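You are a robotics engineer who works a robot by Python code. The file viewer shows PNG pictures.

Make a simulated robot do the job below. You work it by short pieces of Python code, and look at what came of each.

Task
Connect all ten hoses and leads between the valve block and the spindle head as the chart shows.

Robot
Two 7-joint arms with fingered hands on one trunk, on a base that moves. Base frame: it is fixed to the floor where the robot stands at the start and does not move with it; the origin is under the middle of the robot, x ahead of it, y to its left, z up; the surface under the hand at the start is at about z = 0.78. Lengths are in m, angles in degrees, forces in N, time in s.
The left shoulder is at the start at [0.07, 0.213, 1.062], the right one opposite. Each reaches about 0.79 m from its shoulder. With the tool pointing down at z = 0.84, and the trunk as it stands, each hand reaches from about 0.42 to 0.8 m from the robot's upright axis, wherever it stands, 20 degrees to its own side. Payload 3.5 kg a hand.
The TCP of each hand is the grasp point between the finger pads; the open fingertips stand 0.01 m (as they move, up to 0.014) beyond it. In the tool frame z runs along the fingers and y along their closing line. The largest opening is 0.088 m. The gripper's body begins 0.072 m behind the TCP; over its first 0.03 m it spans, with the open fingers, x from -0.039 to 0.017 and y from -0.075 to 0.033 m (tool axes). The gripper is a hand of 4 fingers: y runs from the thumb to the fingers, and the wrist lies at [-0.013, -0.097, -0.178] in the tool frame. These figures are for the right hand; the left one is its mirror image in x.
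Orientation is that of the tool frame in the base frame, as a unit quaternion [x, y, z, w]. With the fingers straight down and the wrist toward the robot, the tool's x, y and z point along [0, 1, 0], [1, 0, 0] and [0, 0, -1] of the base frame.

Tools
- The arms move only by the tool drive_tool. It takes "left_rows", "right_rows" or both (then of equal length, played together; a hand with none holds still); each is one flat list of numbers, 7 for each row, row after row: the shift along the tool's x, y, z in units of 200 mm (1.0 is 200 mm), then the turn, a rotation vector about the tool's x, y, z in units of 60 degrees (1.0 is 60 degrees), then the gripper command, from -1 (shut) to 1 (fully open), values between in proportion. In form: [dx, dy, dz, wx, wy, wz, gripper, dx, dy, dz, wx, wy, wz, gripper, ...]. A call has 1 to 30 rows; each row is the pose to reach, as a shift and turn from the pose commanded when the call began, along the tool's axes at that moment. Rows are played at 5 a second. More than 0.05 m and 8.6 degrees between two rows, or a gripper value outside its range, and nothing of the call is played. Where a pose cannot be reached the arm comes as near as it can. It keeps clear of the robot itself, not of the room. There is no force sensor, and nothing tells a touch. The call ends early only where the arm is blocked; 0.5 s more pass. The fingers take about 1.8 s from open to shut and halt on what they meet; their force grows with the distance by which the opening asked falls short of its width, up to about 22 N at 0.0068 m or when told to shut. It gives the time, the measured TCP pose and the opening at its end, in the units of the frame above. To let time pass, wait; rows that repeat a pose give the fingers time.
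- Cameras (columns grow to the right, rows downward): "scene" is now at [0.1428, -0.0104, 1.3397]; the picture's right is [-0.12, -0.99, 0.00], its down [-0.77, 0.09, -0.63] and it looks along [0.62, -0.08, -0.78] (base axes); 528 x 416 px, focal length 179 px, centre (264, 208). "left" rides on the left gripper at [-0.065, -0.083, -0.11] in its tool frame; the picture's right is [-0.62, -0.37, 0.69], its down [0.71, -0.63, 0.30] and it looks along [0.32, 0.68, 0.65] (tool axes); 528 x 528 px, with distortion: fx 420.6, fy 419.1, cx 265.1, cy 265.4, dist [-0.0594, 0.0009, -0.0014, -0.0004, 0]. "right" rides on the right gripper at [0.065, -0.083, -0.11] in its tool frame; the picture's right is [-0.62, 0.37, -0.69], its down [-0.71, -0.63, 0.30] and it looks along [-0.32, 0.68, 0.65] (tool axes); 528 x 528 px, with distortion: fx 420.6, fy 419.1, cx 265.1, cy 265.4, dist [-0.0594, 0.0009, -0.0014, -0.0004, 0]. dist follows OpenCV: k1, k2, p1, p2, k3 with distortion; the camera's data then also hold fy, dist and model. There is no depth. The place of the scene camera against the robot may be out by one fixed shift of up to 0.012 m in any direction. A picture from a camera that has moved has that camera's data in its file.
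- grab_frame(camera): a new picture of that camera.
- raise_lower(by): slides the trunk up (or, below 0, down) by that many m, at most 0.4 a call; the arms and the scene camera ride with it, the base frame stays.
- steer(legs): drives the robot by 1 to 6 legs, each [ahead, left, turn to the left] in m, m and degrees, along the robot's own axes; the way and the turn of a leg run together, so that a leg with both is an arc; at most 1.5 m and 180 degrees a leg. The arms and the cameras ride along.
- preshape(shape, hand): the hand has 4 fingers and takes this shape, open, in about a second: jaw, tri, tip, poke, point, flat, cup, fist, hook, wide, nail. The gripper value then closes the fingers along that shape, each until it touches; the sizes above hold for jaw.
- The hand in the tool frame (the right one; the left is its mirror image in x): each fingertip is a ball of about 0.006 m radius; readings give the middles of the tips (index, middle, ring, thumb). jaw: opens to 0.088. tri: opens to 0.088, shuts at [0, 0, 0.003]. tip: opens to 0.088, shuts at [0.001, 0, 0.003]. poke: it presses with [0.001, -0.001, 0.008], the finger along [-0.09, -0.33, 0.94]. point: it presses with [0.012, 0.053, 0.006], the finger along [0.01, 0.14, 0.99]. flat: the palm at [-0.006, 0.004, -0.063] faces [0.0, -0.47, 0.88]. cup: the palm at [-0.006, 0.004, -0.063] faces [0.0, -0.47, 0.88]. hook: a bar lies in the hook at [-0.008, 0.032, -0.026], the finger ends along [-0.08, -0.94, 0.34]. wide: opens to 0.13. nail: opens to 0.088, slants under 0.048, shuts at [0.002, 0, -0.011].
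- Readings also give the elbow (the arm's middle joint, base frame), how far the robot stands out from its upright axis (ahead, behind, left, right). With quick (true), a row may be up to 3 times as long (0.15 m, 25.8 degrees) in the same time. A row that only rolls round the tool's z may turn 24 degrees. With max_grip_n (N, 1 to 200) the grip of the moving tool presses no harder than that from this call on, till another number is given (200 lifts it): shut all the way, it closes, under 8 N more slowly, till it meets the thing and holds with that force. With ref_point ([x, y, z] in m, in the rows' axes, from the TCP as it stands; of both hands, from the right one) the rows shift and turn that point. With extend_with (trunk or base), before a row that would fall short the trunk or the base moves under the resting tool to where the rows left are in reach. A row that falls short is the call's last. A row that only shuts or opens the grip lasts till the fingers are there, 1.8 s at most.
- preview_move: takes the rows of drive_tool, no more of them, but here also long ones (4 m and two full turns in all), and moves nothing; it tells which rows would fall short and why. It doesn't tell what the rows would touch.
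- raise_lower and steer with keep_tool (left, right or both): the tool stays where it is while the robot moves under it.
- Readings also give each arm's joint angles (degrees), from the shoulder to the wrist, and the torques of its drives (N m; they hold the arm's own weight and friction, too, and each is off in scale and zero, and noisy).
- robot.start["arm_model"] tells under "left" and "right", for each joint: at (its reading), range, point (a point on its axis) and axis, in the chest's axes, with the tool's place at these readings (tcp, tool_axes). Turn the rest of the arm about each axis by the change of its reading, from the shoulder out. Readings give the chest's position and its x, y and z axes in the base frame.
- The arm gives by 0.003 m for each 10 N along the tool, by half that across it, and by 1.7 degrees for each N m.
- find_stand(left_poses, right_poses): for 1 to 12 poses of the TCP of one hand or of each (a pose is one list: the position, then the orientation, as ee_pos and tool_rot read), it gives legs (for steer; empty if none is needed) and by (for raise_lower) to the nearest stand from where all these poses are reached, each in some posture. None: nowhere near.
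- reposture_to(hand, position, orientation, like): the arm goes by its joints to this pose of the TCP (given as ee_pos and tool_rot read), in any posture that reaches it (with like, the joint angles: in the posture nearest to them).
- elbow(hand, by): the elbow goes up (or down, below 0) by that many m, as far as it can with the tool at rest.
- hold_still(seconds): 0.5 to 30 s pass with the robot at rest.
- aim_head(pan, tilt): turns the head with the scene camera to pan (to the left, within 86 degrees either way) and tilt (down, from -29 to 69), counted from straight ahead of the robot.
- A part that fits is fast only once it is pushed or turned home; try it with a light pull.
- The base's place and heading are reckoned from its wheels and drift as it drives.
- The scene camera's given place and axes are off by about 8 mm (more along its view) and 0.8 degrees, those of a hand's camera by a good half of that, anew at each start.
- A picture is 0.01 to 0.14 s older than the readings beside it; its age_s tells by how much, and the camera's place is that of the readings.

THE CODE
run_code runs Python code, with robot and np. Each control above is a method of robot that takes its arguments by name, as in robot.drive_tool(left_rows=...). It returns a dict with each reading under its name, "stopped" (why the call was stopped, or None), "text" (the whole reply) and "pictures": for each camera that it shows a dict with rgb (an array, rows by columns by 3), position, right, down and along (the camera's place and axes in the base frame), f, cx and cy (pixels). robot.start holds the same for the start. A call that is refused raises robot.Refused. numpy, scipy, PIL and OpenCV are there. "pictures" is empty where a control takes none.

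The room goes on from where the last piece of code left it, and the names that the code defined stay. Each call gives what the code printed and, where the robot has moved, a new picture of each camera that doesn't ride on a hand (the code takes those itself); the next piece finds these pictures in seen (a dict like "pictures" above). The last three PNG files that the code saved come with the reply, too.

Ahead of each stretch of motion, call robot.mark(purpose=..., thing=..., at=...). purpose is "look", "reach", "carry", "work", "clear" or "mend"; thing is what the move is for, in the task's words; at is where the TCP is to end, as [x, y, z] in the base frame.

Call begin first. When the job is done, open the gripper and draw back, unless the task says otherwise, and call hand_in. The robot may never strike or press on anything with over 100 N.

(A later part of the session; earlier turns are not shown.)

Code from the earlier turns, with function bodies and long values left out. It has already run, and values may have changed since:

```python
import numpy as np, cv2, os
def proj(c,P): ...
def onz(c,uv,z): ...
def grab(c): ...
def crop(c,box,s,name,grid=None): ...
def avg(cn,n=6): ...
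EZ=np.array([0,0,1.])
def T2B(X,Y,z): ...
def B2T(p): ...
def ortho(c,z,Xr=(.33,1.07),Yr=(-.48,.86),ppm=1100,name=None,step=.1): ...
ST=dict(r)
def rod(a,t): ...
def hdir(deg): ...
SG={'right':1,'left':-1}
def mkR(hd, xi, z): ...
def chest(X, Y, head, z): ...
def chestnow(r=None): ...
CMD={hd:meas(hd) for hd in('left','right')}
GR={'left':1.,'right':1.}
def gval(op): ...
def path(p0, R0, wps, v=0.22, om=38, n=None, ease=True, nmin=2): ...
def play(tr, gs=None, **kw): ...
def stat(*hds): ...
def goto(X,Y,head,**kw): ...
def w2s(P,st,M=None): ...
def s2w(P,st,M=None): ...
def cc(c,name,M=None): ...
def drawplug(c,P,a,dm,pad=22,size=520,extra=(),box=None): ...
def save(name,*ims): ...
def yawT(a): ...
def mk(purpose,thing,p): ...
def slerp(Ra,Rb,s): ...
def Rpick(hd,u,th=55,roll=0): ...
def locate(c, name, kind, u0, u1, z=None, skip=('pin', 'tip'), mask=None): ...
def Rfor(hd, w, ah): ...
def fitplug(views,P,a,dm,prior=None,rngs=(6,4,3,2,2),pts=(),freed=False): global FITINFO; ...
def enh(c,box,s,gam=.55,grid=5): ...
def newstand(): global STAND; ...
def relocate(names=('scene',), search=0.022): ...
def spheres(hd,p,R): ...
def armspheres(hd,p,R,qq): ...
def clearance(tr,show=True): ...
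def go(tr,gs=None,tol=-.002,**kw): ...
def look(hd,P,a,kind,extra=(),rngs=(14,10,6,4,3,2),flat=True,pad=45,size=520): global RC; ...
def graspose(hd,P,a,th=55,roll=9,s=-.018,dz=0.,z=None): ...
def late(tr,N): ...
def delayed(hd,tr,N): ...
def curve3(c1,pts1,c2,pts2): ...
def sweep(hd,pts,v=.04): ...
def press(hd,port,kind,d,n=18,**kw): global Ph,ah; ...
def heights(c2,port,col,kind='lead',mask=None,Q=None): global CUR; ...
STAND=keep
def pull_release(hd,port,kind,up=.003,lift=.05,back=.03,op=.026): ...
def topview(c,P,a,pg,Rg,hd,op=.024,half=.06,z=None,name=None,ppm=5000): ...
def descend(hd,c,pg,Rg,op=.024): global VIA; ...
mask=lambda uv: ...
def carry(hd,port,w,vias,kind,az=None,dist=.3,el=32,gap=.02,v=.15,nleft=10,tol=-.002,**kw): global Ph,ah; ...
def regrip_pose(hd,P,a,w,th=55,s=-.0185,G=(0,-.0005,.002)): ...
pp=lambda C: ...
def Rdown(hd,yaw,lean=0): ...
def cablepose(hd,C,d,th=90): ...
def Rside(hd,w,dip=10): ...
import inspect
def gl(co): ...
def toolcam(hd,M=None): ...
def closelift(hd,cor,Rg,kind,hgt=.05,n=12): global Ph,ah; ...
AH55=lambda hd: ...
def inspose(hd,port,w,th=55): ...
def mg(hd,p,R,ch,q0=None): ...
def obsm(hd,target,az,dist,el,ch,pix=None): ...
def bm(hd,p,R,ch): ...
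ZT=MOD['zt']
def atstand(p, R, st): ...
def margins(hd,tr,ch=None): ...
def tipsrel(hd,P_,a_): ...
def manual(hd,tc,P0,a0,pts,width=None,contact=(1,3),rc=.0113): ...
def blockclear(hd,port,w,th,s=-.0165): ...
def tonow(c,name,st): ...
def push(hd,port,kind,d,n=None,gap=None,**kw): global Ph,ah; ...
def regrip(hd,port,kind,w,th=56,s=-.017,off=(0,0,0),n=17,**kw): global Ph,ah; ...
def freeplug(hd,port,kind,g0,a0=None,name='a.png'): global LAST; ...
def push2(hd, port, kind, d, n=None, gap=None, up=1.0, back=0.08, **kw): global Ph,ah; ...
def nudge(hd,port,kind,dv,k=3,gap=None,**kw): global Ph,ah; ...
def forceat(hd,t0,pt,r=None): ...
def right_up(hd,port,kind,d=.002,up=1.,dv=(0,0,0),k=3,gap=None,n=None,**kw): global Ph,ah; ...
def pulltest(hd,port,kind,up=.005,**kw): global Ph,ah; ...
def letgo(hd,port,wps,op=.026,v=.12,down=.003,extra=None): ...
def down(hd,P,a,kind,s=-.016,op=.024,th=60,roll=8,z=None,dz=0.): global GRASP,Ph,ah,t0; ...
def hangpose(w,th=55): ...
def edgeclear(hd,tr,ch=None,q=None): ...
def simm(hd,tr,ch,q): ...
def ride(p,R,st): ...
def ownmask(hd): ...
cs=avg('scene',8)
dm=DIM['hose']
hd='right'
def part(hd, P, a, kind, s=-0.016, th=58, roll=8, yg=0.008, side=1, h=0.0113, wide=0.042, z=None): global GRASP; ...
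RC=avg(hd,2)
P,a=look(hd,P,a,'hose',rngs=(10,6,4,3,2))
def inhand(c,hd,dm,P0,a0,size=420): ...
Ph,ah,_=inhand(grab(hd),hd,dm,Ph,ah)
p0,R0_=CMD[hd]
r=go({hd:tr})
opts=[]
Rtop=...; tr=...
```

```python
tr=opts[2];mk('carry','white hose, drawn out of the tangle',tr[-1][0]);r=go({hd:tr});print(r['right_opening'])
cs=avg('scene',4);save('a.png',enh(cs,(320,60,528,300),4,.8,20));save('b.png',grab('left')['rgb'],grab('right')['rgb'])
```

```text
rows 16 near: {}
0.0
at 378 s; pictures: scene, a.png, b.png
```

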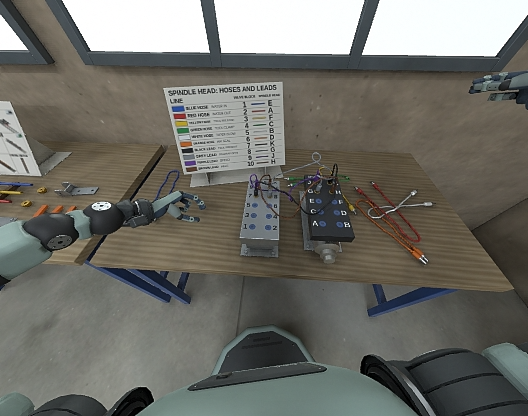

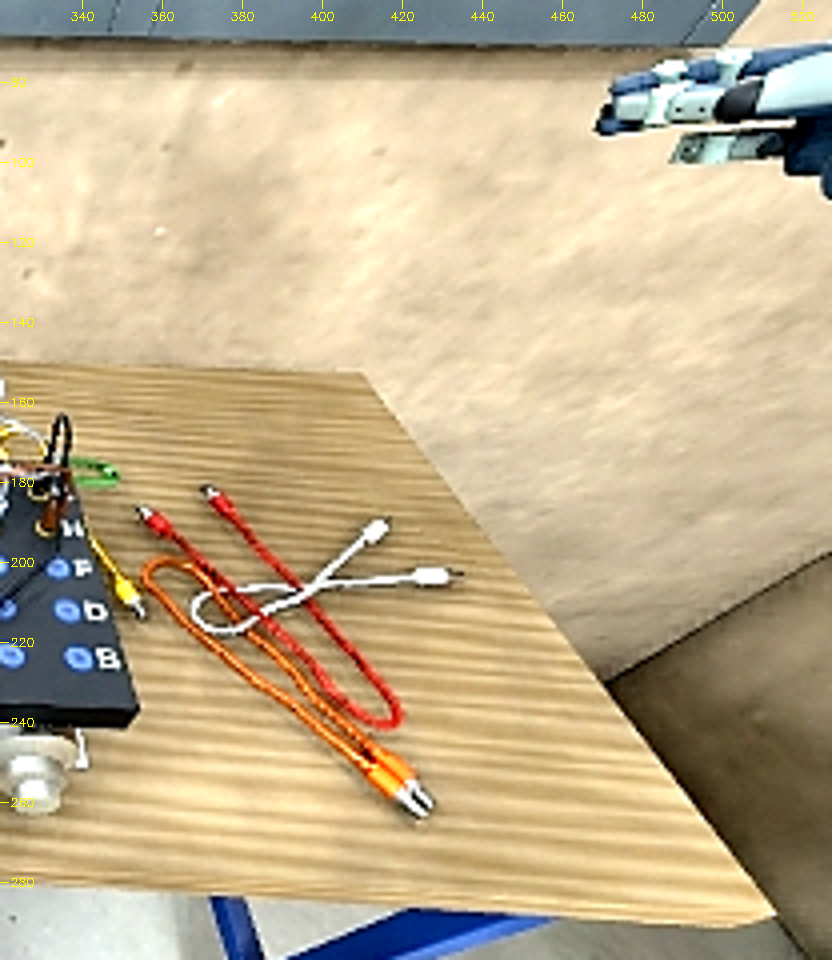

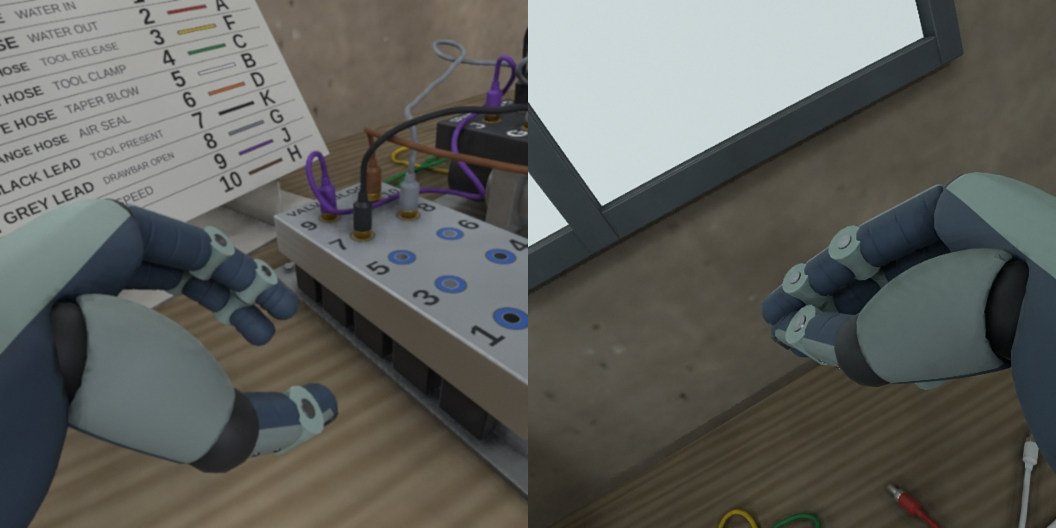

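```python
cs=avg('scene',8);c_=cc(cs,'scene');ortho(c_,ZT+.005,(.38,.95),(-.46,.1),1700,'a.png',.05)
A_=onz(c_,(410.5,194.5),ZT+.0072);B_=onz(c_,(416,190),ZT+.0072);print(B2T(A_),B2T(B_),yawT(B_-A_),B2T(onz(c_,(423,203.3),ZT+.0072)),B2T(onz(c_,(432,203),ZT+.0072)))
a=(B_-A_)/np.linalg.norm(B_-A_);P=B_+a*.004;GW=graspose(hd,P,a,75,5,-.014)
for st in [(.03,.255,10),(.08,.2,8),(.1,.16,8),(.12,.12,5)]:print(st,bm(hd,*GW,chest(*st,1.06)))
```

```text
[ 0.7285 -0.3042  0.7884] [ 0.7571 -0.3392  0.7884] -50.789462519768406 [ 0.6822 -0.3328  0.7884] [ 0.6862 -0.3695  0.7884]
(0.03, 0.255, 10) -99
(0.08, 0.2, 8) -99
(0.1, 0.16, 8) 41
(0.12, 0.12, 5) 55
at 378 s; pictures: a.png
```

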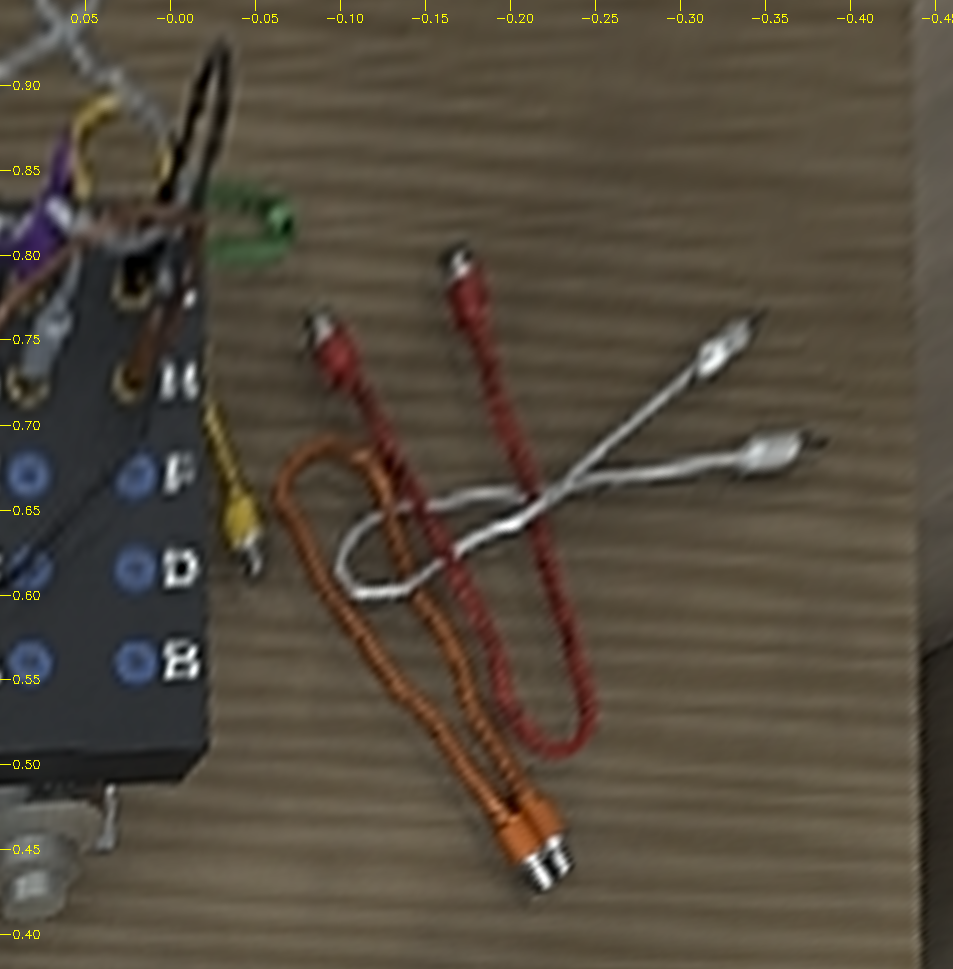

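```python
Pw=s2w(P,STAND);mk('mend','white hose, dropped plug',GW[0])
r=goto(.115,.135,6,keep_tool='left');newstand();relocate(('scene',));P=w2s(Pw,STAND)
pg,Rg=graspose(hd,P,a,80,3,-.014);p0,R0_=CMD[hd];print(B2T(p0),bm(hd,pg,Rg,chestnow()))
tr=path(p0,R0_,[((p0+pg)/2+[0,0,.0],slerp(R0_,Rg,.6)),(pg+[0,0,.045],Rg)],v=.22,om=42);print(margins(hd,tr))
r=go({hd:tr},{hd:[gval(.024)]});P,a=look(hd,P,a,'hose',rngs=(18,14,10,6,4,3,2))
```

```text
stand [0.114 0.143 6.4   1.06 ] offset [-5.3  2.2  0.1  0.1  0.1  6.4] [['1', '2', '3', '5', '6', 'A', 'B', 'D', 'E', 'F']] res 0.4
[ 0.7062 -0.3014  1.2016] 47
[24, 26, 28, 29, 30, 31, 31, 32, 34, 36, 40, 45, 50, 52, 51, 51]
rows 16 near: {}
plug [ 0.7543 -0.336   0.7892] u -53.1 pitch -0.3 [33]
at 385 s; pictures: scene, a.png
```

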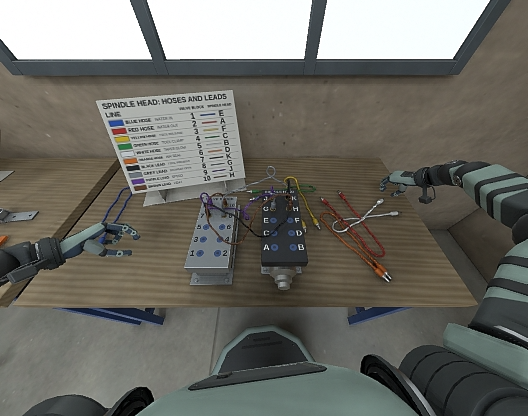

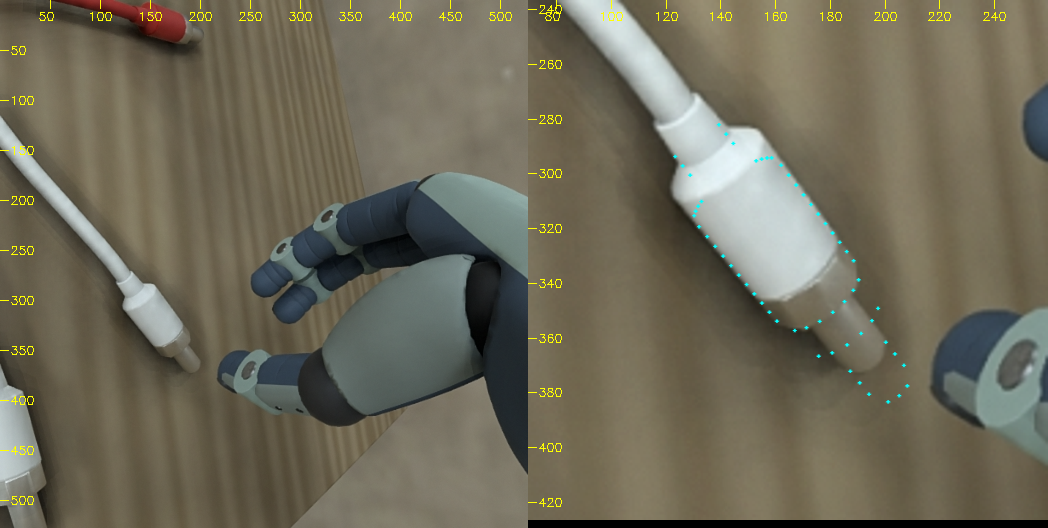

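```python
P,a,im=locate(RC,hd,'hose',(138,298),(168,336));save('b.png',im)
down(hd,P,a,'hose',s=-.014,th=80,roll=3,op=.024,dz=0)
```

```text
plug [ 0.7507 -0.3315  0.7893] u -53.7
plug off plan T mm [-2.3 -0.   1.4] [35]
index s -18.5 e 2.8 y 20.1 r 20.3
middle s -4.3 e -0.2 y 20.2 r 20.2
thumb s -13.2 e 2.1 y -16.2 r 16.3
[[0.0066, 0.0178, 0.0027], [-0.0079, 0.0183, 0.0028], [-0.0209, -0.0064, -0.0457], [0.0003, -0.0183, 0.0034]] F [-0.  -0.2  0.7] err [ 1.6 -0.3 -0.8]
at 387 s; pictures: scene, b.png, a.png
```

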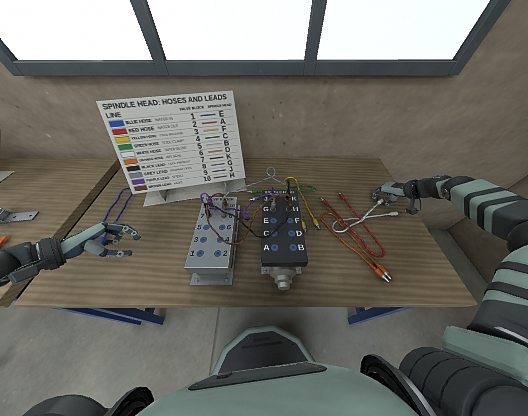

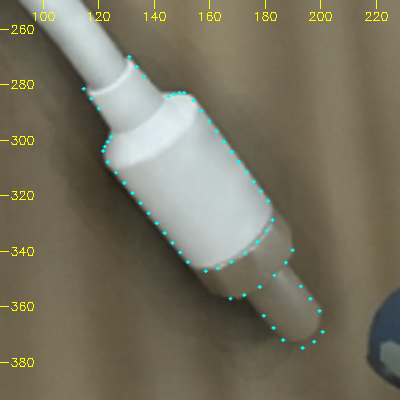

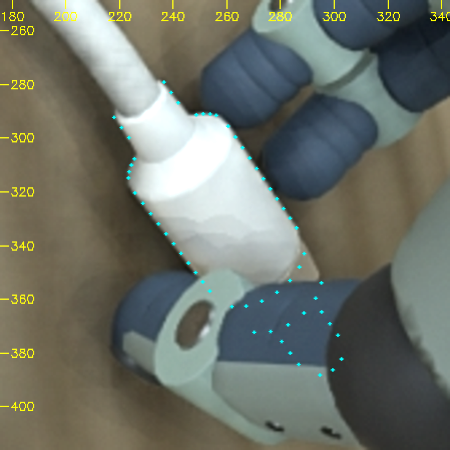

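```python
p1,R1_=CMD[hd];cor=-a*.0013+[0,0,-.0007];p1=p1+cor;Ph=Ph-GRASP['Rg'].T@cor+.0025*np.array([-.32,.68,.65])
r=play({hd:[(p1,R1_)]*2},{hd:[GR[hd],-1]},max_grip_n=13);print(r['right_opening'],r['right_fingertips'])
Ph,ah,im1=inhand(grab(hd),hd,dm,Ph,ah,450);tipsrel(hd,Ph,ah)
mk('carry','white hose',p1+[0,0,.03]);r=play({hd:path(p1,R1_,[(p1+[0,0,.03],R1_)],v=.07)});print(r['right_opening'],r['right_fingertips'])
Ph,ah,im2=inhand(grab(hd),hd,dm,Ph,ah,450);tipsrel(hd,Ph,ah);save('a.png',im1,im2)
```

```text
0.0098 [[0.0068, 0.011, 0.003], [-0.0065, 0.0111, 0.0032], [-0.0212, -0.0062, -0.0481], [0.0002, -0.0111, 0.0021]]
axis at grip [ 2.2 -0.1  2.7] theta 78.7 [27]
index s -22.1 e 1.2 y 11.3 r 11.3
middle s -9.0 e -1.2 y 10.9 r 11.0
thumb s -16.5 e -1.0 y -11.0 r 11.1
0.0093 [[0.0068, 0.011, 0.003], [-0.0065, 0.0111, 0.0032], [-0.0209, -0.0041, -0.0543], [0.0002, -0.0111, 0.0021]]
axis at grip [ 2.8 -0.1  1.5] theta 78.0 [28]
index s -21.4 e 2.3 y 11.2 r 11.4
middle s -8.3 e -0.3 y 11.1 r 11.1
thumb s -15.5 e -0.0 y -11.0 r 11.0
at 390 s; pictures: scene, a.png
```

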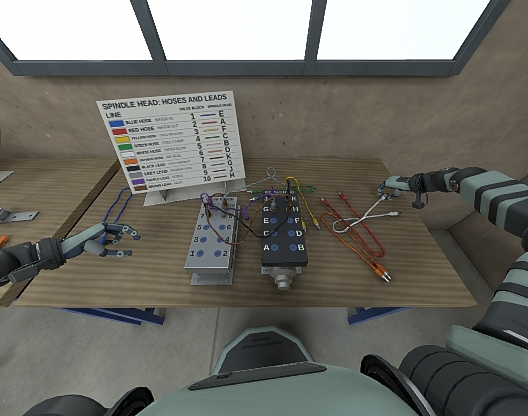

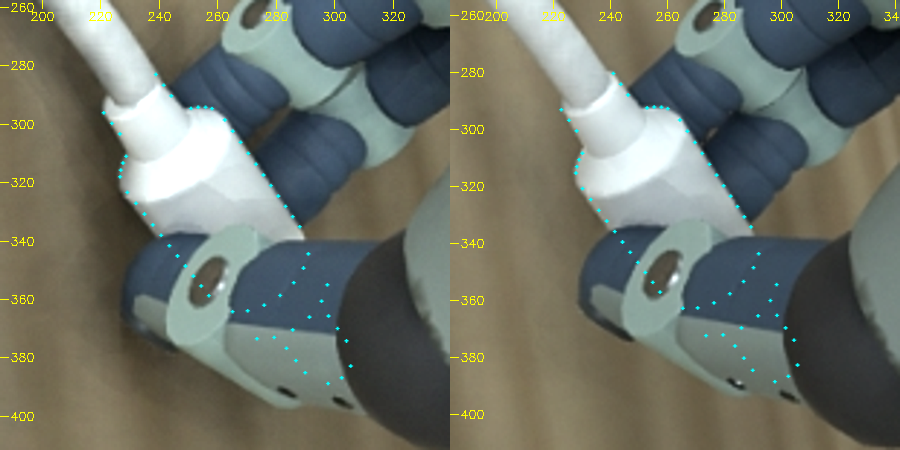

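```python
def Rplug(hd,adir_,zhint,ah):
    # tool orientation with the held plug's axis along adir_ and the fingers as near zhint as can be
    zh=np.array([0,0,1.])-ah*ah[2];zh/=np.linalg.norm(zh);ad=adir_/np.linalg.norm(adir_);W=zhint-ad*(zhint@ad);W/=np.linalg.norm(W)
    return np.array([ad,W,np.cross(ad,W)]).T@np.array([ah,zh,np.cross(ah,zh)])
p0,R0_=CMD[hd];Rm=Rplug(hd,hdir(-55)+EZ*.25,hdir(35)-EZ*.7,ah)
tr=path(p0,R0_,[(T2B(.77,-.27,.91),slerp(R0_,Rm,.5)),(T2B(.76,-.18,1.02),Rm)],v=.14);print(margins(hd,tr))
mk('carry','white hose, drawn out of the tangle',tr[-1][0]);r=go({hd:tr});print(r['right_opening'],r['right_fingertips'])
Ph,ah,im2=inhand(grab(hd),hd,dm,Ph,ah,450);tipsrel(hd,Ph,ah)
cs=avg('scene',4);save('a.png',enh(cs,(280,100,450,300),4,.8,20));save('b.png',im2,grab('right')['rgb'])
```

```text
[53, 50, 47, 47, 49, 52, 55, 54, 50, 47, 46]
rows 11 near: {}
0.0096 [[0.007, 0.0097, 0.0031], [-0.0078, 0.0107, 0.0028], [-0.0209, -0.0051, -0.0544], [0.0002, -0.0111, 0.0021]]
axis at grip [ 2.6 -0.4  2.3] theta 90.4 [20]
index s -22.3 e 0.8 y 10.2 r 10.2
middle s -7.5 e 0.6 y 11.0 r 11.0
thumb s -15.7 e -0.2 y -10.7 r 10.7
at 397 s; pictures: scene, a.png, b.png
```

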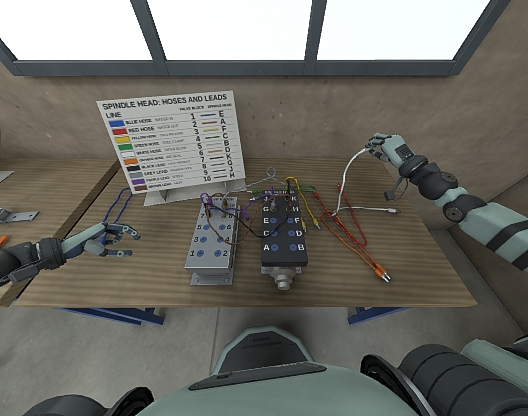

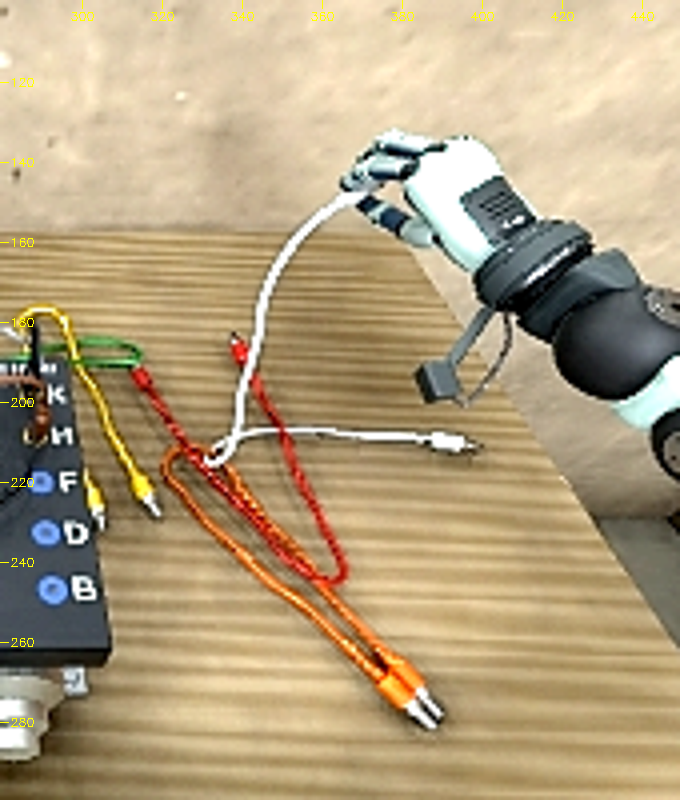

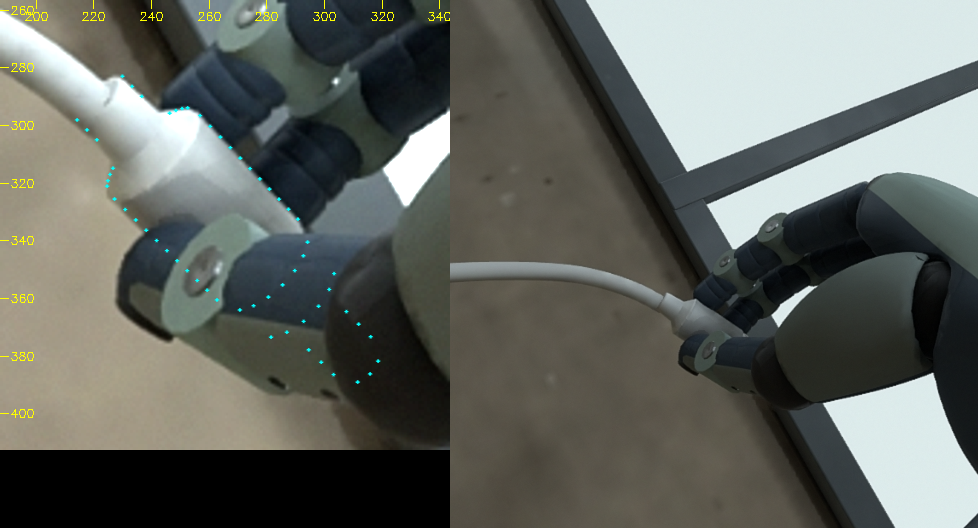

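```python
cs=avg('scene',10);save('a.png',enh(cs,(315,190,365,240),16,.9,10));stat()
```

```text
left T [0.4723 0.4841 0.9298] err mm [ 0.2 -0.2  0. ] deg 0.0 open 0.0249 q [129.5, 105.7, 62.3, 117.9, 47.5, -31.3, -63.0] elb [0.09 0.65 1.01]
right T [ 0.7626 -0.1815  1.0211] err mm [ 2.6 -1.5  1.1] deg 0.28 open 0.0096 q [121.0, 82.6, 46.3, 98.3, -19.7, -4.9, -107.2] elb [ 0.3  -0.35  1.08]
at 405 s; pictures: a.png
```

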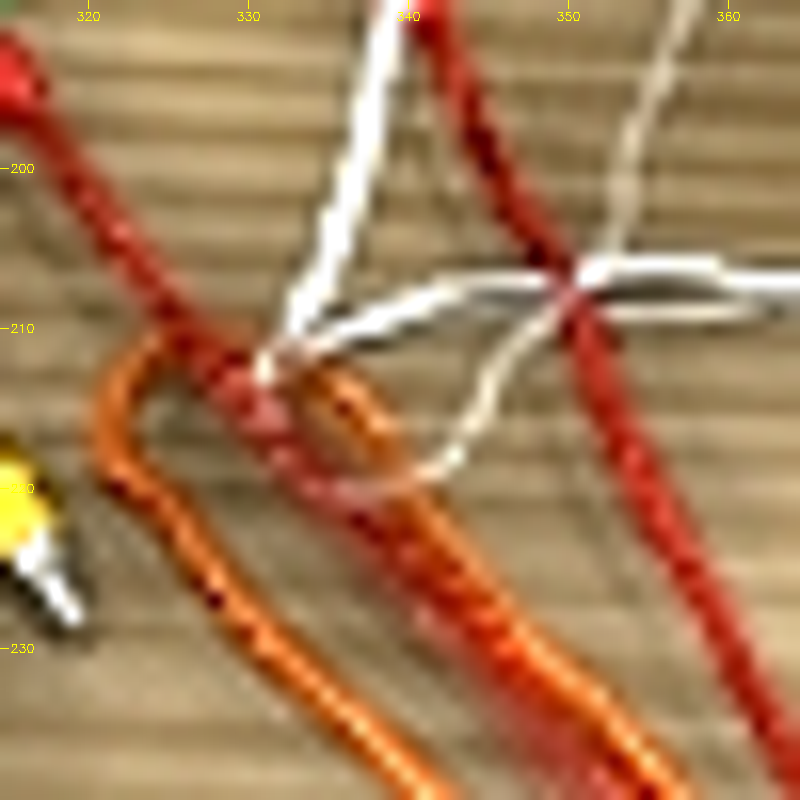

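```python
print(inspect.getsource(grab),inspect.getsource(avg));cs=grab('scene');save('a.png',enh(cs,(280,100,450,300),4,.8,20));save('b.png',grab('right')['rgb']);stat()
```

```text
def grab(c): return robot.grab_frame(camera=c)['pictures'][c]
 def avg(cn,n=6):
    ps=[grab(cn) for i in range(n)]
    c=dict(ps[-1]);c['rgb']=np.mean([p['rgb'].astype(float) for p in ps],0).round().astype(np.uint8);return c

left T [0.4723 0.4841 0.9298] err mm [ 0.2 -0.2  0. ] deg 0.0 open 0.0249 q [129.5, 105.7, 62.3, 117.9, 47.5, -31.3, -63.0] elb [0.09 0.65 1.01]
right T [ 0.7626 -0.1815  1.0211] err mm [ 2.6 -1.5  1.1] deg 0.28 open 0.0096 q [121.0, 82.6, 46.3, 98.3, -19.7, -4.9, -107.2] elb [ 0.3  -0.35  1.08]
at 405 s; pictures: a.png, b.png
```

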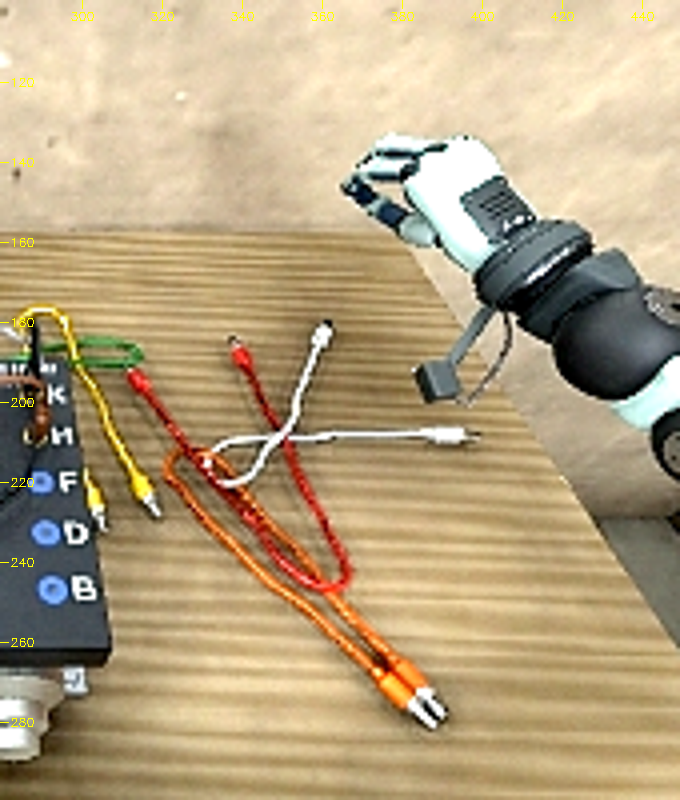

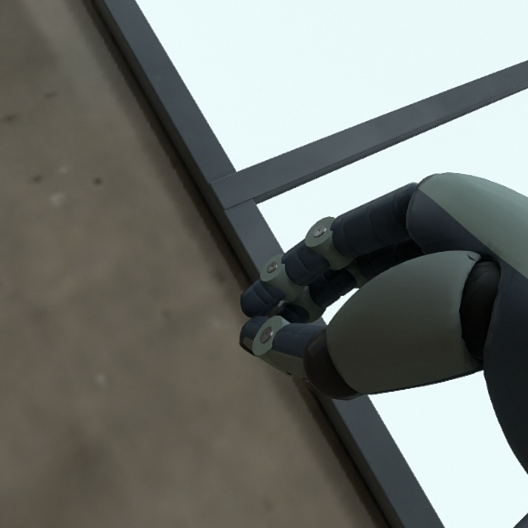

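```python
cs=avg('scene',6);c_=cc(cs,'scene');ortho(c_,ZT+.005,(.40,.95),(-.44,.06),1700,'a.png',.05)
A_=onz(c_,(358.8,186),ZT+.0072);B_=onz(c_,(361,181.5),ZT+.0072);print(B2T(A_),B2T(B_),yawT(B_-A_))
```

```text
[ 0.8282 -0.2642  0.7884] [ 0.8568 -0.2834  0.7884] -33.81887605836059
at 405 s; pictures: a.png
```

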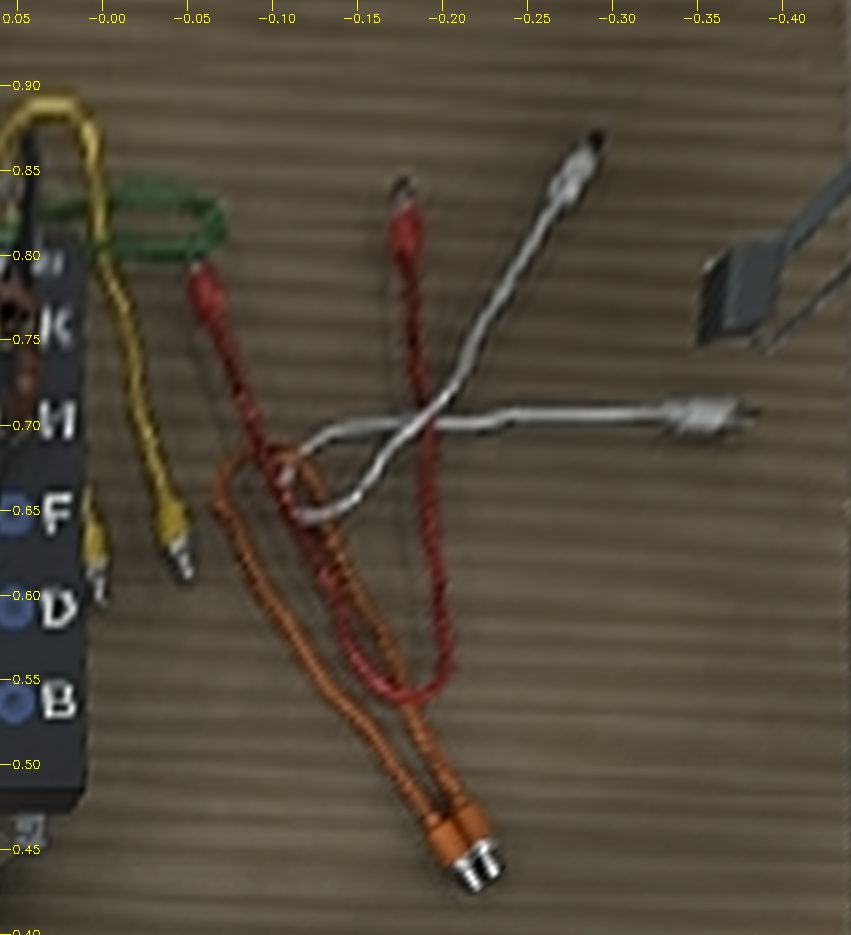

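```python
a=(B_-A_)/np.linalg.norm(B_-A_);P=B_+a*.002;GW=graspose(hd,P,a,80,3,-.015)
for st in [(.15,.09,6),(.17,.06,6)]:print(st,bm(hd,*GW,chest(*st,1.06)),bm(hd,GW[0]+[0,0,.01],Rpick(hd,yawT(a),40,0),chest(*st,1.06)))
Pw=s2w(P,STAND);mk('mend','white hose, dropped plug',GW[0])
r=goto(.165,.075,6);newstand();relocate(('scene',));P=w2s(Pw,STAND)
pg,Rg=graspose(hd,P,a,80,3,-.015);p0,R0_=CMD[hd]
tr=path(p0,R0_,[((p0+pg)/2+[0,0,.02],slerp(R0_,Rg,.7)),(pg+[0,0,.045],Rg)],v=.2,om=42);print(margins(hd,tr))
r=go({hd:tr},{hd:[gval(.024)]});RC=grab(hd);save('a.png',crop(RC,(0,0,528,528),1.4,None,50));print(proj(cc(RC,hd),P-.027*a),proj(cc(RC,hd),P-.006*a))
```

```text
(0.15, 0.09, 6) 14 56
(0.17, 0.06, 6) 43 52
stand [0.164 0.073 5.7   1.061] offset [-5.6  3.4  0.1  0.1  0.1  5.5] [['1', '2', '3', '4', '6', 'A', 'B', 'C', 'D', 'E', 'F']] res 1.7
[46, 48, 51, 54, 53, 51, 51, 54, 49, 45]
rows 10 near: {}
[156.3059 324.7725] [186.3897 358.8045]
at 409 s; pictures: scene, a.png
```

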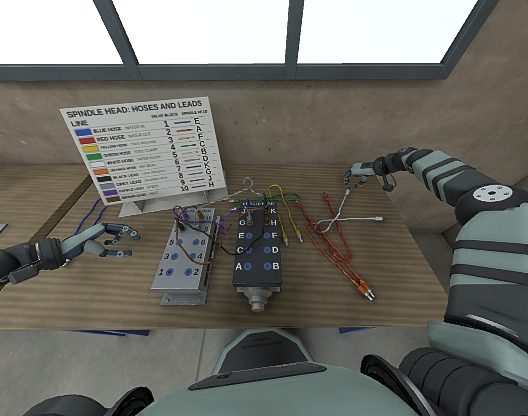

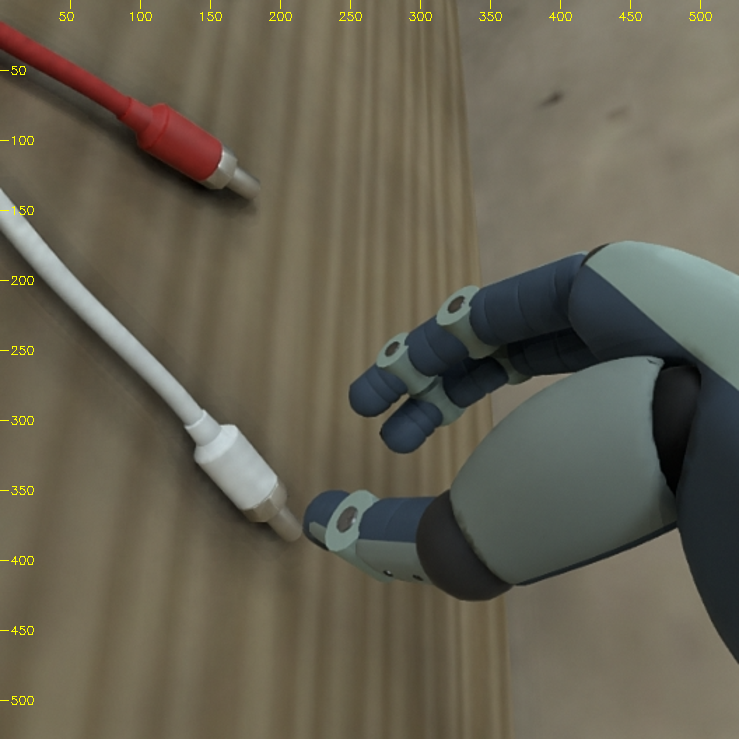

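```python
P,a,im=locate(RC,hd,'hose',(155,318),(183,352));save('b.png',im)
down(hd,P,a,'hose',s=-.0155,th=82,roll=3,op=.024,dz=-.0005)
```

```text
plug [ 0.8551 -0.2808  0.7889] u -34.0
plug off plan T mm [-3.  -0.5  1.7] [34]
index s -19.9 e 4.7 y 20.2 r 20.8
middle s -5.5 e 1.7 y 19.6 r 19.7
thumb s -15.0 e 2.0 y -16.6 r 16.7
[[0.0075, 0.0177, 0.0039], [-0.0072, 0.0174, 0.0033], [-0.0212, -0.0052, -0.0456], [0.0013, -0.019, 0.0022]] F [-0.2  1.1  0.8] err [ 1.2 -0.1  0.4]
at 411 s; pictures: scene, b.png, a.png
```

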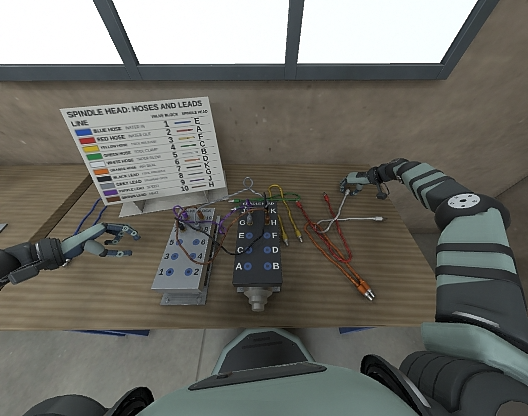

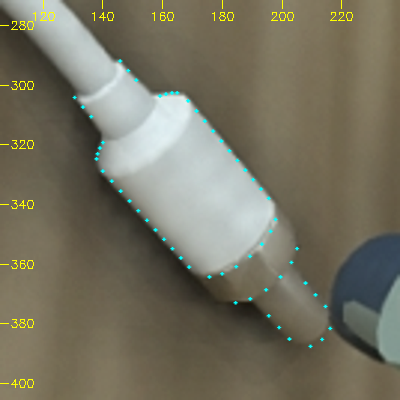

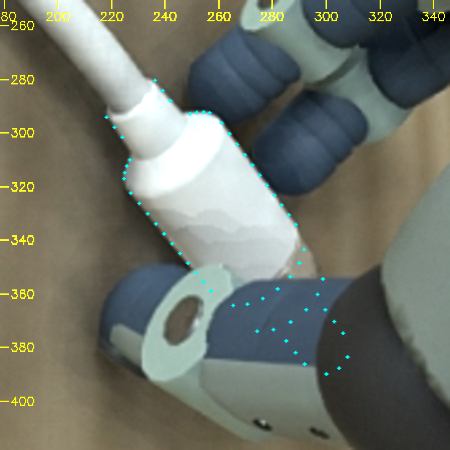

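```python
def rock(hd,a,phi0,phi1,k=5,extra=.0006):
    p1,R1_=CMD[hd];G=np.array([0,0,.0025]);g=p1+R1_@G;ah_=a*[1,1,0];ah_/=np.linalg.norm(ah_);ax=np.cross(ah_,EZ);tr=[]
    for i in range(k):
        f_=(i+1)/k;ph=phi0+(phi1-phi0)*f_;R=rod(ax,np.radians(phi0-ph))@R1_
        tr.append((g+[0,0,.0068*(np.cos(np.radians(ph))-np.cos(np.radians(phi0)))+extra]-R@G,R))
    return tr
p1,R1_=CMD[hd];p1=p1-a*.001
r=play({hd:[(p1,R1_)]*2},{hd:[GR[hd],-1]},max_grip_n=22);print(r['right_opening'],r['right_fingertips'])
tr=rock(hd,a,82,43);print(B2T(tr[-1][1][:,2]),margins(hd,tr));C,r_=spheres(hd,*tr[-1]);print(np.round((C[:,2]-r_-ZT)*1e3))
mk('work','white hose, plug rocked deeper into the fingers',tr[-1][0]);r=play({hd:tr});print(r['right_opening'],r['right_fingertips'])
t_=np.radians(60);ah=np.array([-np.sin(t_),0,np.cos(t_)]);Ph=np.array([0,0,.002])+.017*ah
Ph,ah,im2=inhand(grab(hd),hd,dm,Ph,ah,550);tipsrel(hd,Ph,ah);save('a.png',im2)
```

```text
0.0048 [[0.0113, 0.0049, 0.0033], [-0.0074, 0.0089, 0.004], [-0.0204, -0.0048, -0.0516], [-0.0021, -0.0125, 0.0023]]
[ 0.6276 -0.3653 -0.6875] [54, 58, 54, 52, 51]
[ 2.  8. 17. 27. 34. 12. 18. 28. 37. 44. 41. 45. 50. 59.  6. 12. 23. 30. 38. 60. 70. 44. 67. 98. 24.]
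0.0 [[0.004, 0.0061, 0.0038], [-0.0098, 0.0048, 0.004], [-0.0213, -0.0038, -0.0547], [-0.0035, -0.0099, 0.0022]]
axis at grip [ 0.  -2.2 -0.1] theta 59.2 [12]
index s -19.4 e 5.4 y 8.3 r 9.9
middle s -7.4 e -1.5 y 6.9 r 7.1
thumb s -13.9 e 0.2 y -7.7 r 7.7
at 415 s; pictures: scene, a.png
```

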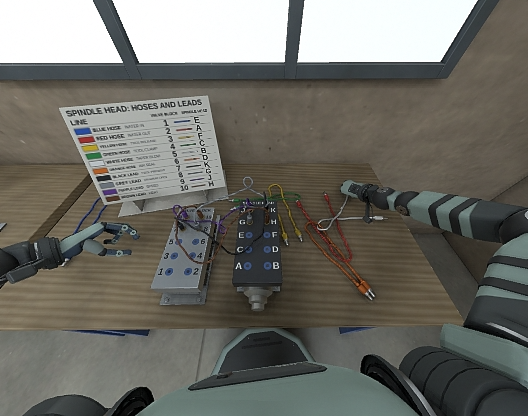

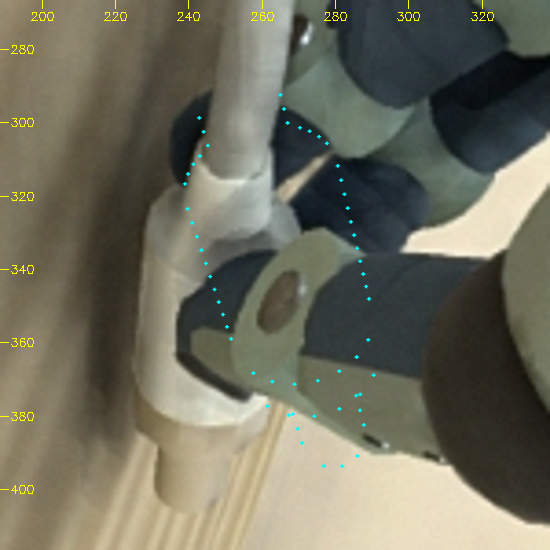

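```python
p1,R1_=CMD[hd];pg,Rg=graspose(hd,P+a*.006,a,82,3,-.0135);mk('mend','white hose, new grip',pg)
tr=[(p1,R1_)]*2+path(p1,R1_,[(pg+[0,0,.03],Rg)],n=5,ease=False);r=play({hd:tr},{hd:[gval(.024)]})
RC=grab(hd);save('a.png',crop(RC,(100,200,400,500),2.5,None,25))
```

```text
at 419 s; pictures: scene, a.png
```

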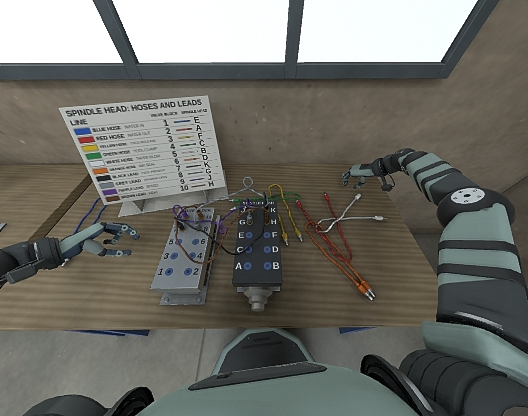

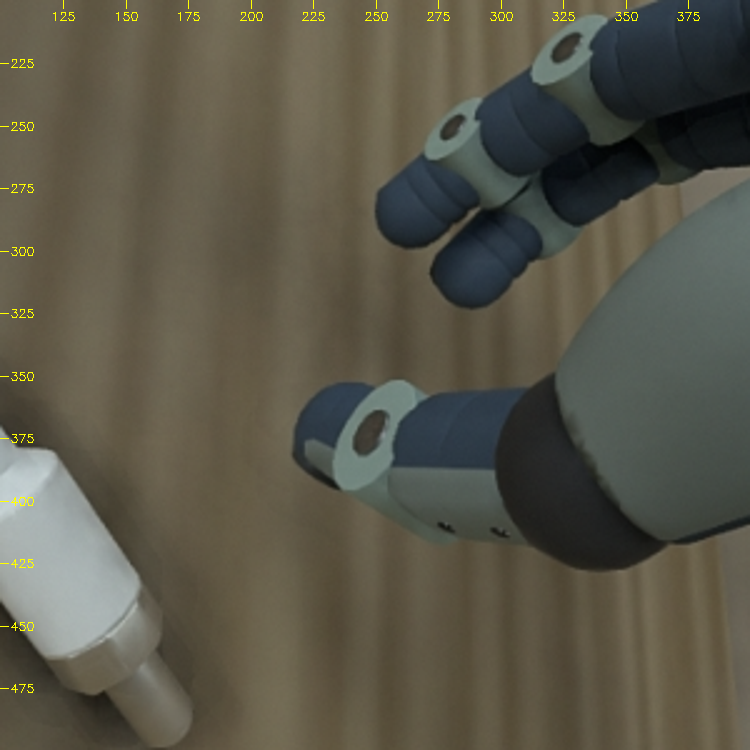

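```python
P,a,im=locate(RC,hd,'hose',(102,396),(137,448));save('b.png',im)
pg,Rg=graspose(hd,P,a,82,3,-.0135);r=go({hd:path(*CMD[hd],[(pg+[0,0,.03],Rg)],v=.1)});P,a=look(hd,P,a,'hose',rngs=(8,6,4,3,2))
```

```text
plug [ 0.8246 -0.3184  0.7894] u -45.9
rows 5 near: {}
plug [ 0.8262 -0.318   0.789 ] u -46.5 pitch -0.6 [44]
at 420 s; pictures: scene, b.png, a.png
```

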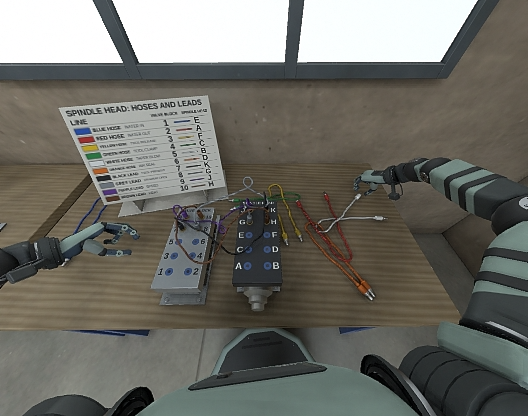

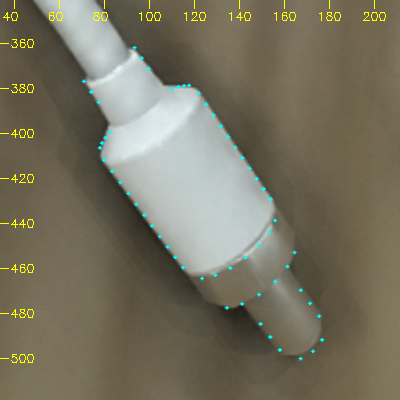

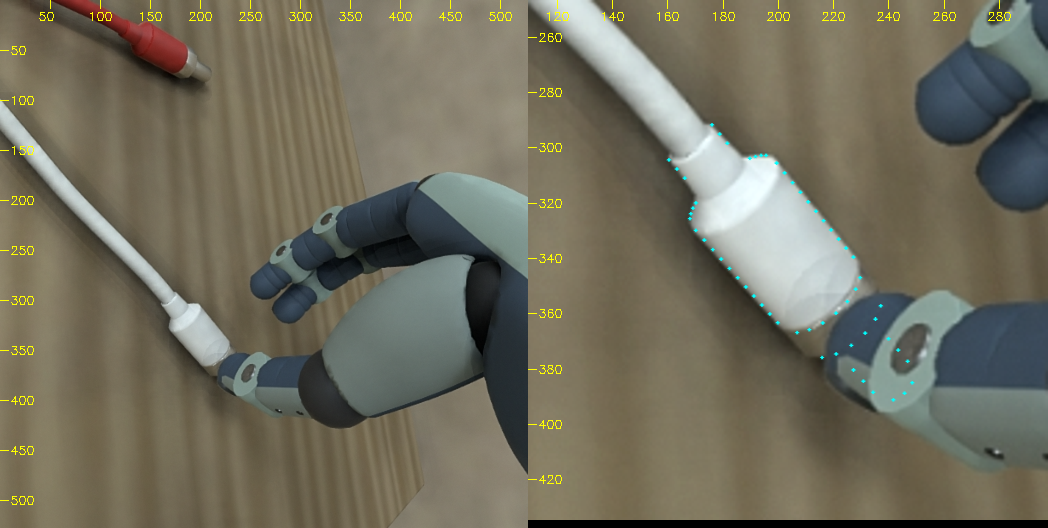

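```python
down(hd,P,a,'hose',s=-.0135,th=82,roll=3,op=.024,dz=-.0003)
p1,R1_=CMD[hd];r=play({hd:[(p1,R1_)]},{hd:[-1]},max_grip_n=12);print(r['right_opening'],r['right_fingertips'])
Ph,ah,im1=inhand(grab(hd),hd,dm,Ph+.0025*np.array([-.32,.68,.65]),ah,450);tipsrel(hd,Ph,ah);im2=im1
if r['right_opening']>.0085:
    tr=rock(hd,a,82,45);mk('work','white hose, plug rocked deeper into the fingers',tr[-1][0]);r=play({hd:tr});print(r['right_opening'],r['right_fingertips'])
    t_=np.radians(58);ah=np.array([-np.sin(t_),0,np.cos(t_)]);Ph=np.array([0,0,.002])+.0155*ah
    Ph,ah,im2=inhand(grab(hd),hd,dm,Ph,ah,450);tipsrel(hd,Ph,ah)
save('a.png',im1,im2)
```

```text
plug off plan T mm [-2.7 -0.9  0.8] [35]
index s -18.0 e 3.4 y 21.0 r 21.3
middle s -4.6 e 0.0 y 20.7 r 20.7
thumb s -12.7 e 1.8 y -15.7 r 15.8
[[0.0067, 0.018, 0.0038], [-0.0071, 0.0181, 0.0028], [-0.0216, -0.0063, -0.0459], [0.0002, -0.0186, 0.0034]] F [-1.1 -0.4  1.2] err [ 1.5 -0.2 -1.4]
0.008 [[0.0077, 0.0085, 0.0033], [-0.0067, 0.0092, 0.0034], [-0.0213, -0.0053, -0.0479], [-0.0004, -0.012, 0.0032]]
axis at grip [ 4.1 -1.7  3.4] theta 84.4 [28]
index s -21.3 e 0.2 y 10.2 r 10.3
middle s -7.0 e -1.1 y 10.6 r 10.7
thumb s -13.8 e -0.7 y -10.4 r 10.5
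at 422 s; pictures: scene, a.png
```

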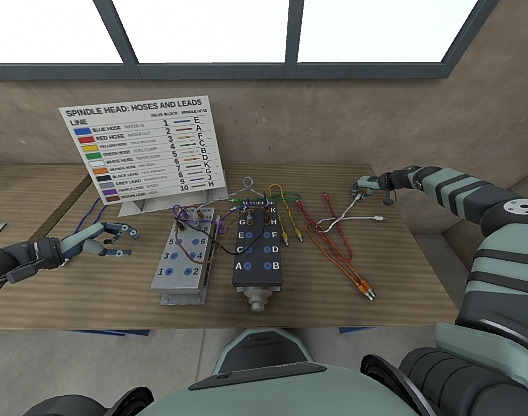

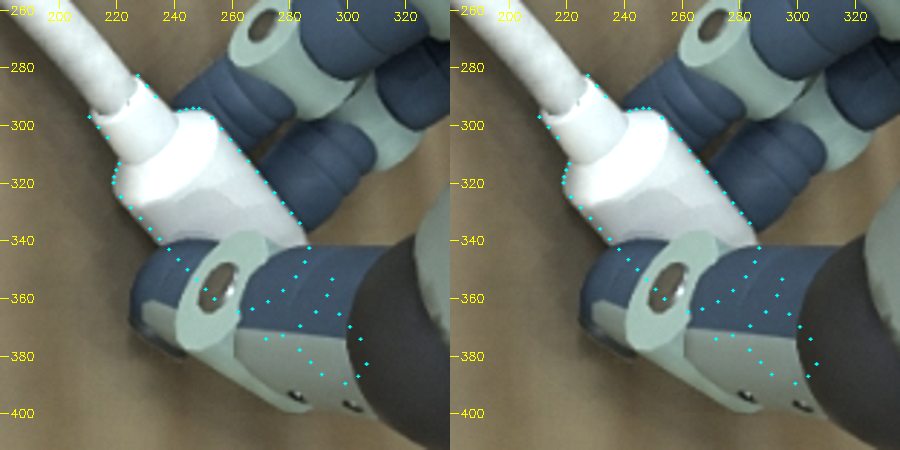

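```python
tr=rock(hd,a,82,45,extra=.0003);mk('work','white hose, plug rocked deeper into the fingers',tr[-1][0]);r=play({hd:tr});print(r['right_opening'],r['right_fingertips'])
t_=np.radians(58);ah=np.array([-np.sin(t_),0,np.cos(t_)]);Ph=np.array([0,-.001,.003])+.0145*ah
Ph,ah,im2=inhand(grab(hd),hd,dm,Ph,ah,550);tipsrel(hd,Ph,ah);save('a.png',im2)
```

```text
0.0084 [[0.0068, 0.0083, 0.003], [-0.0084, 0.0084, 0.0026], [-0.0209, -0.0043, -0.0556], [-0.0008, -0.0094, 0.001]]
axis at grip [ 4.3 -0.7  1.9] theta 52.6 [27]
index s -19.2 e 2.4 y 9.0 r 9.3
middle s -7.3 e -7.2 y 8.9 r 11.4
thumb s -14.6 e -3.8 y -8.8 r 9.6
at 424 s; pictures: scene, a.png
```

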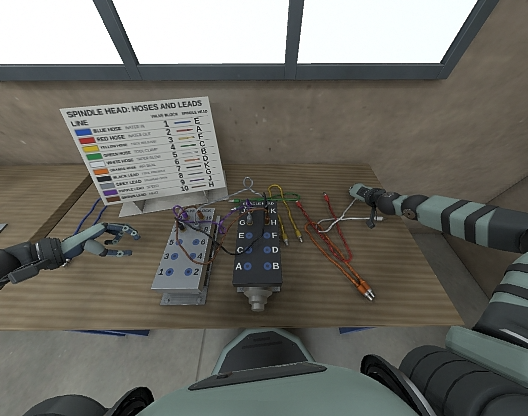

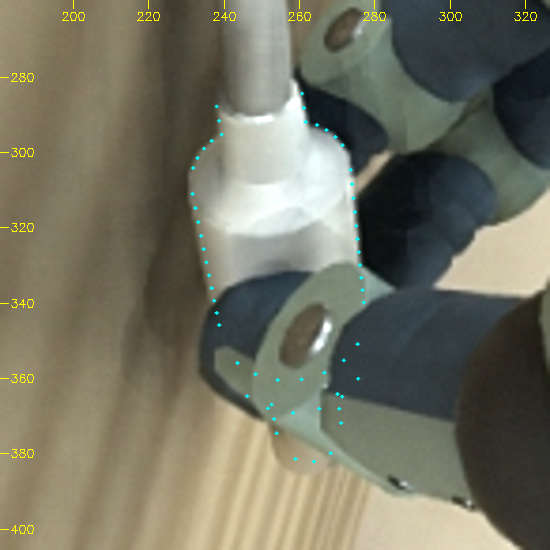

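```python
cs=avg('scene',3);c_=cc(cs,'scene');save('a.png',enh(cs,(290,170,400,260),8,.8,20));stat()
def hosepose(hd,C,d,lean=0,roll=0,depth=.002):
    # d: direction of the hose toward the index side; lean>0 tips the fingers toward d
    d=d/np.linalg.norm(d);e=-EZ+d*d[2];e/=np.linalg.norm(e);t=np.radians(lean)
    R=rod(d,np.radians(roll))@mkR(hd,d*np.cos(t)-e*np.sin(t),e*np.cos(t)+d*np.sin(t));return C-R@np.array([0,0,depth]),R
Cw=T2B(.745,-.23,ZT+.01)
for st in [(.165,.075,6),(.165,0,0),(.165,-.05,-5),(.165,-.1,-10),(.165,-.05,-20)]:
    print(st,[(ln,bm('left',*hosepose('left',Cw,hdir(-45),ln),chest(*st,1.06))) for ln in (0,15,30)],bm('left',*hosepose('left',Cw,hdir(135),-30),chest(*st,1.06)))
```

```text
left T [0.5249 0.4138 0.9297] err mm [ 0.7  1.1 -0.5] deg 0.11 open 0.0249 q [129.5, 105.7, 62.4, 118.0, 47.6, -31.3, -63.0] elb [0.15 0.58 1.02]
right T [ 0.8143 -0.3072  0.7935] err mm [ 0.4 -0.9 -3. ] deg 0.11 open 0.0084 q [113.3, 63.0, 32.9, 90.6, 3.1, 16.9, -121.8] elb [ 0.43 -0.37  1.1 ]
(0.165, 0.075, 6) [(0, -99), (15, -99), (30, -99)] -99
(0.165, 0, 0) [(0, -99), (15, -99), (30, -99)] -99
(0.165, -0.05, -5) [(0, -99), (15, -99), (30, 5)] 11
(0.165, -0.1, -10) [(0, -99), (15, -99), (30, 8)] 24
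(0.165, -0.05, -20) [(0, -99), (15, 3), (30, 9)] 29
at 424 s; pictures: a.png
```

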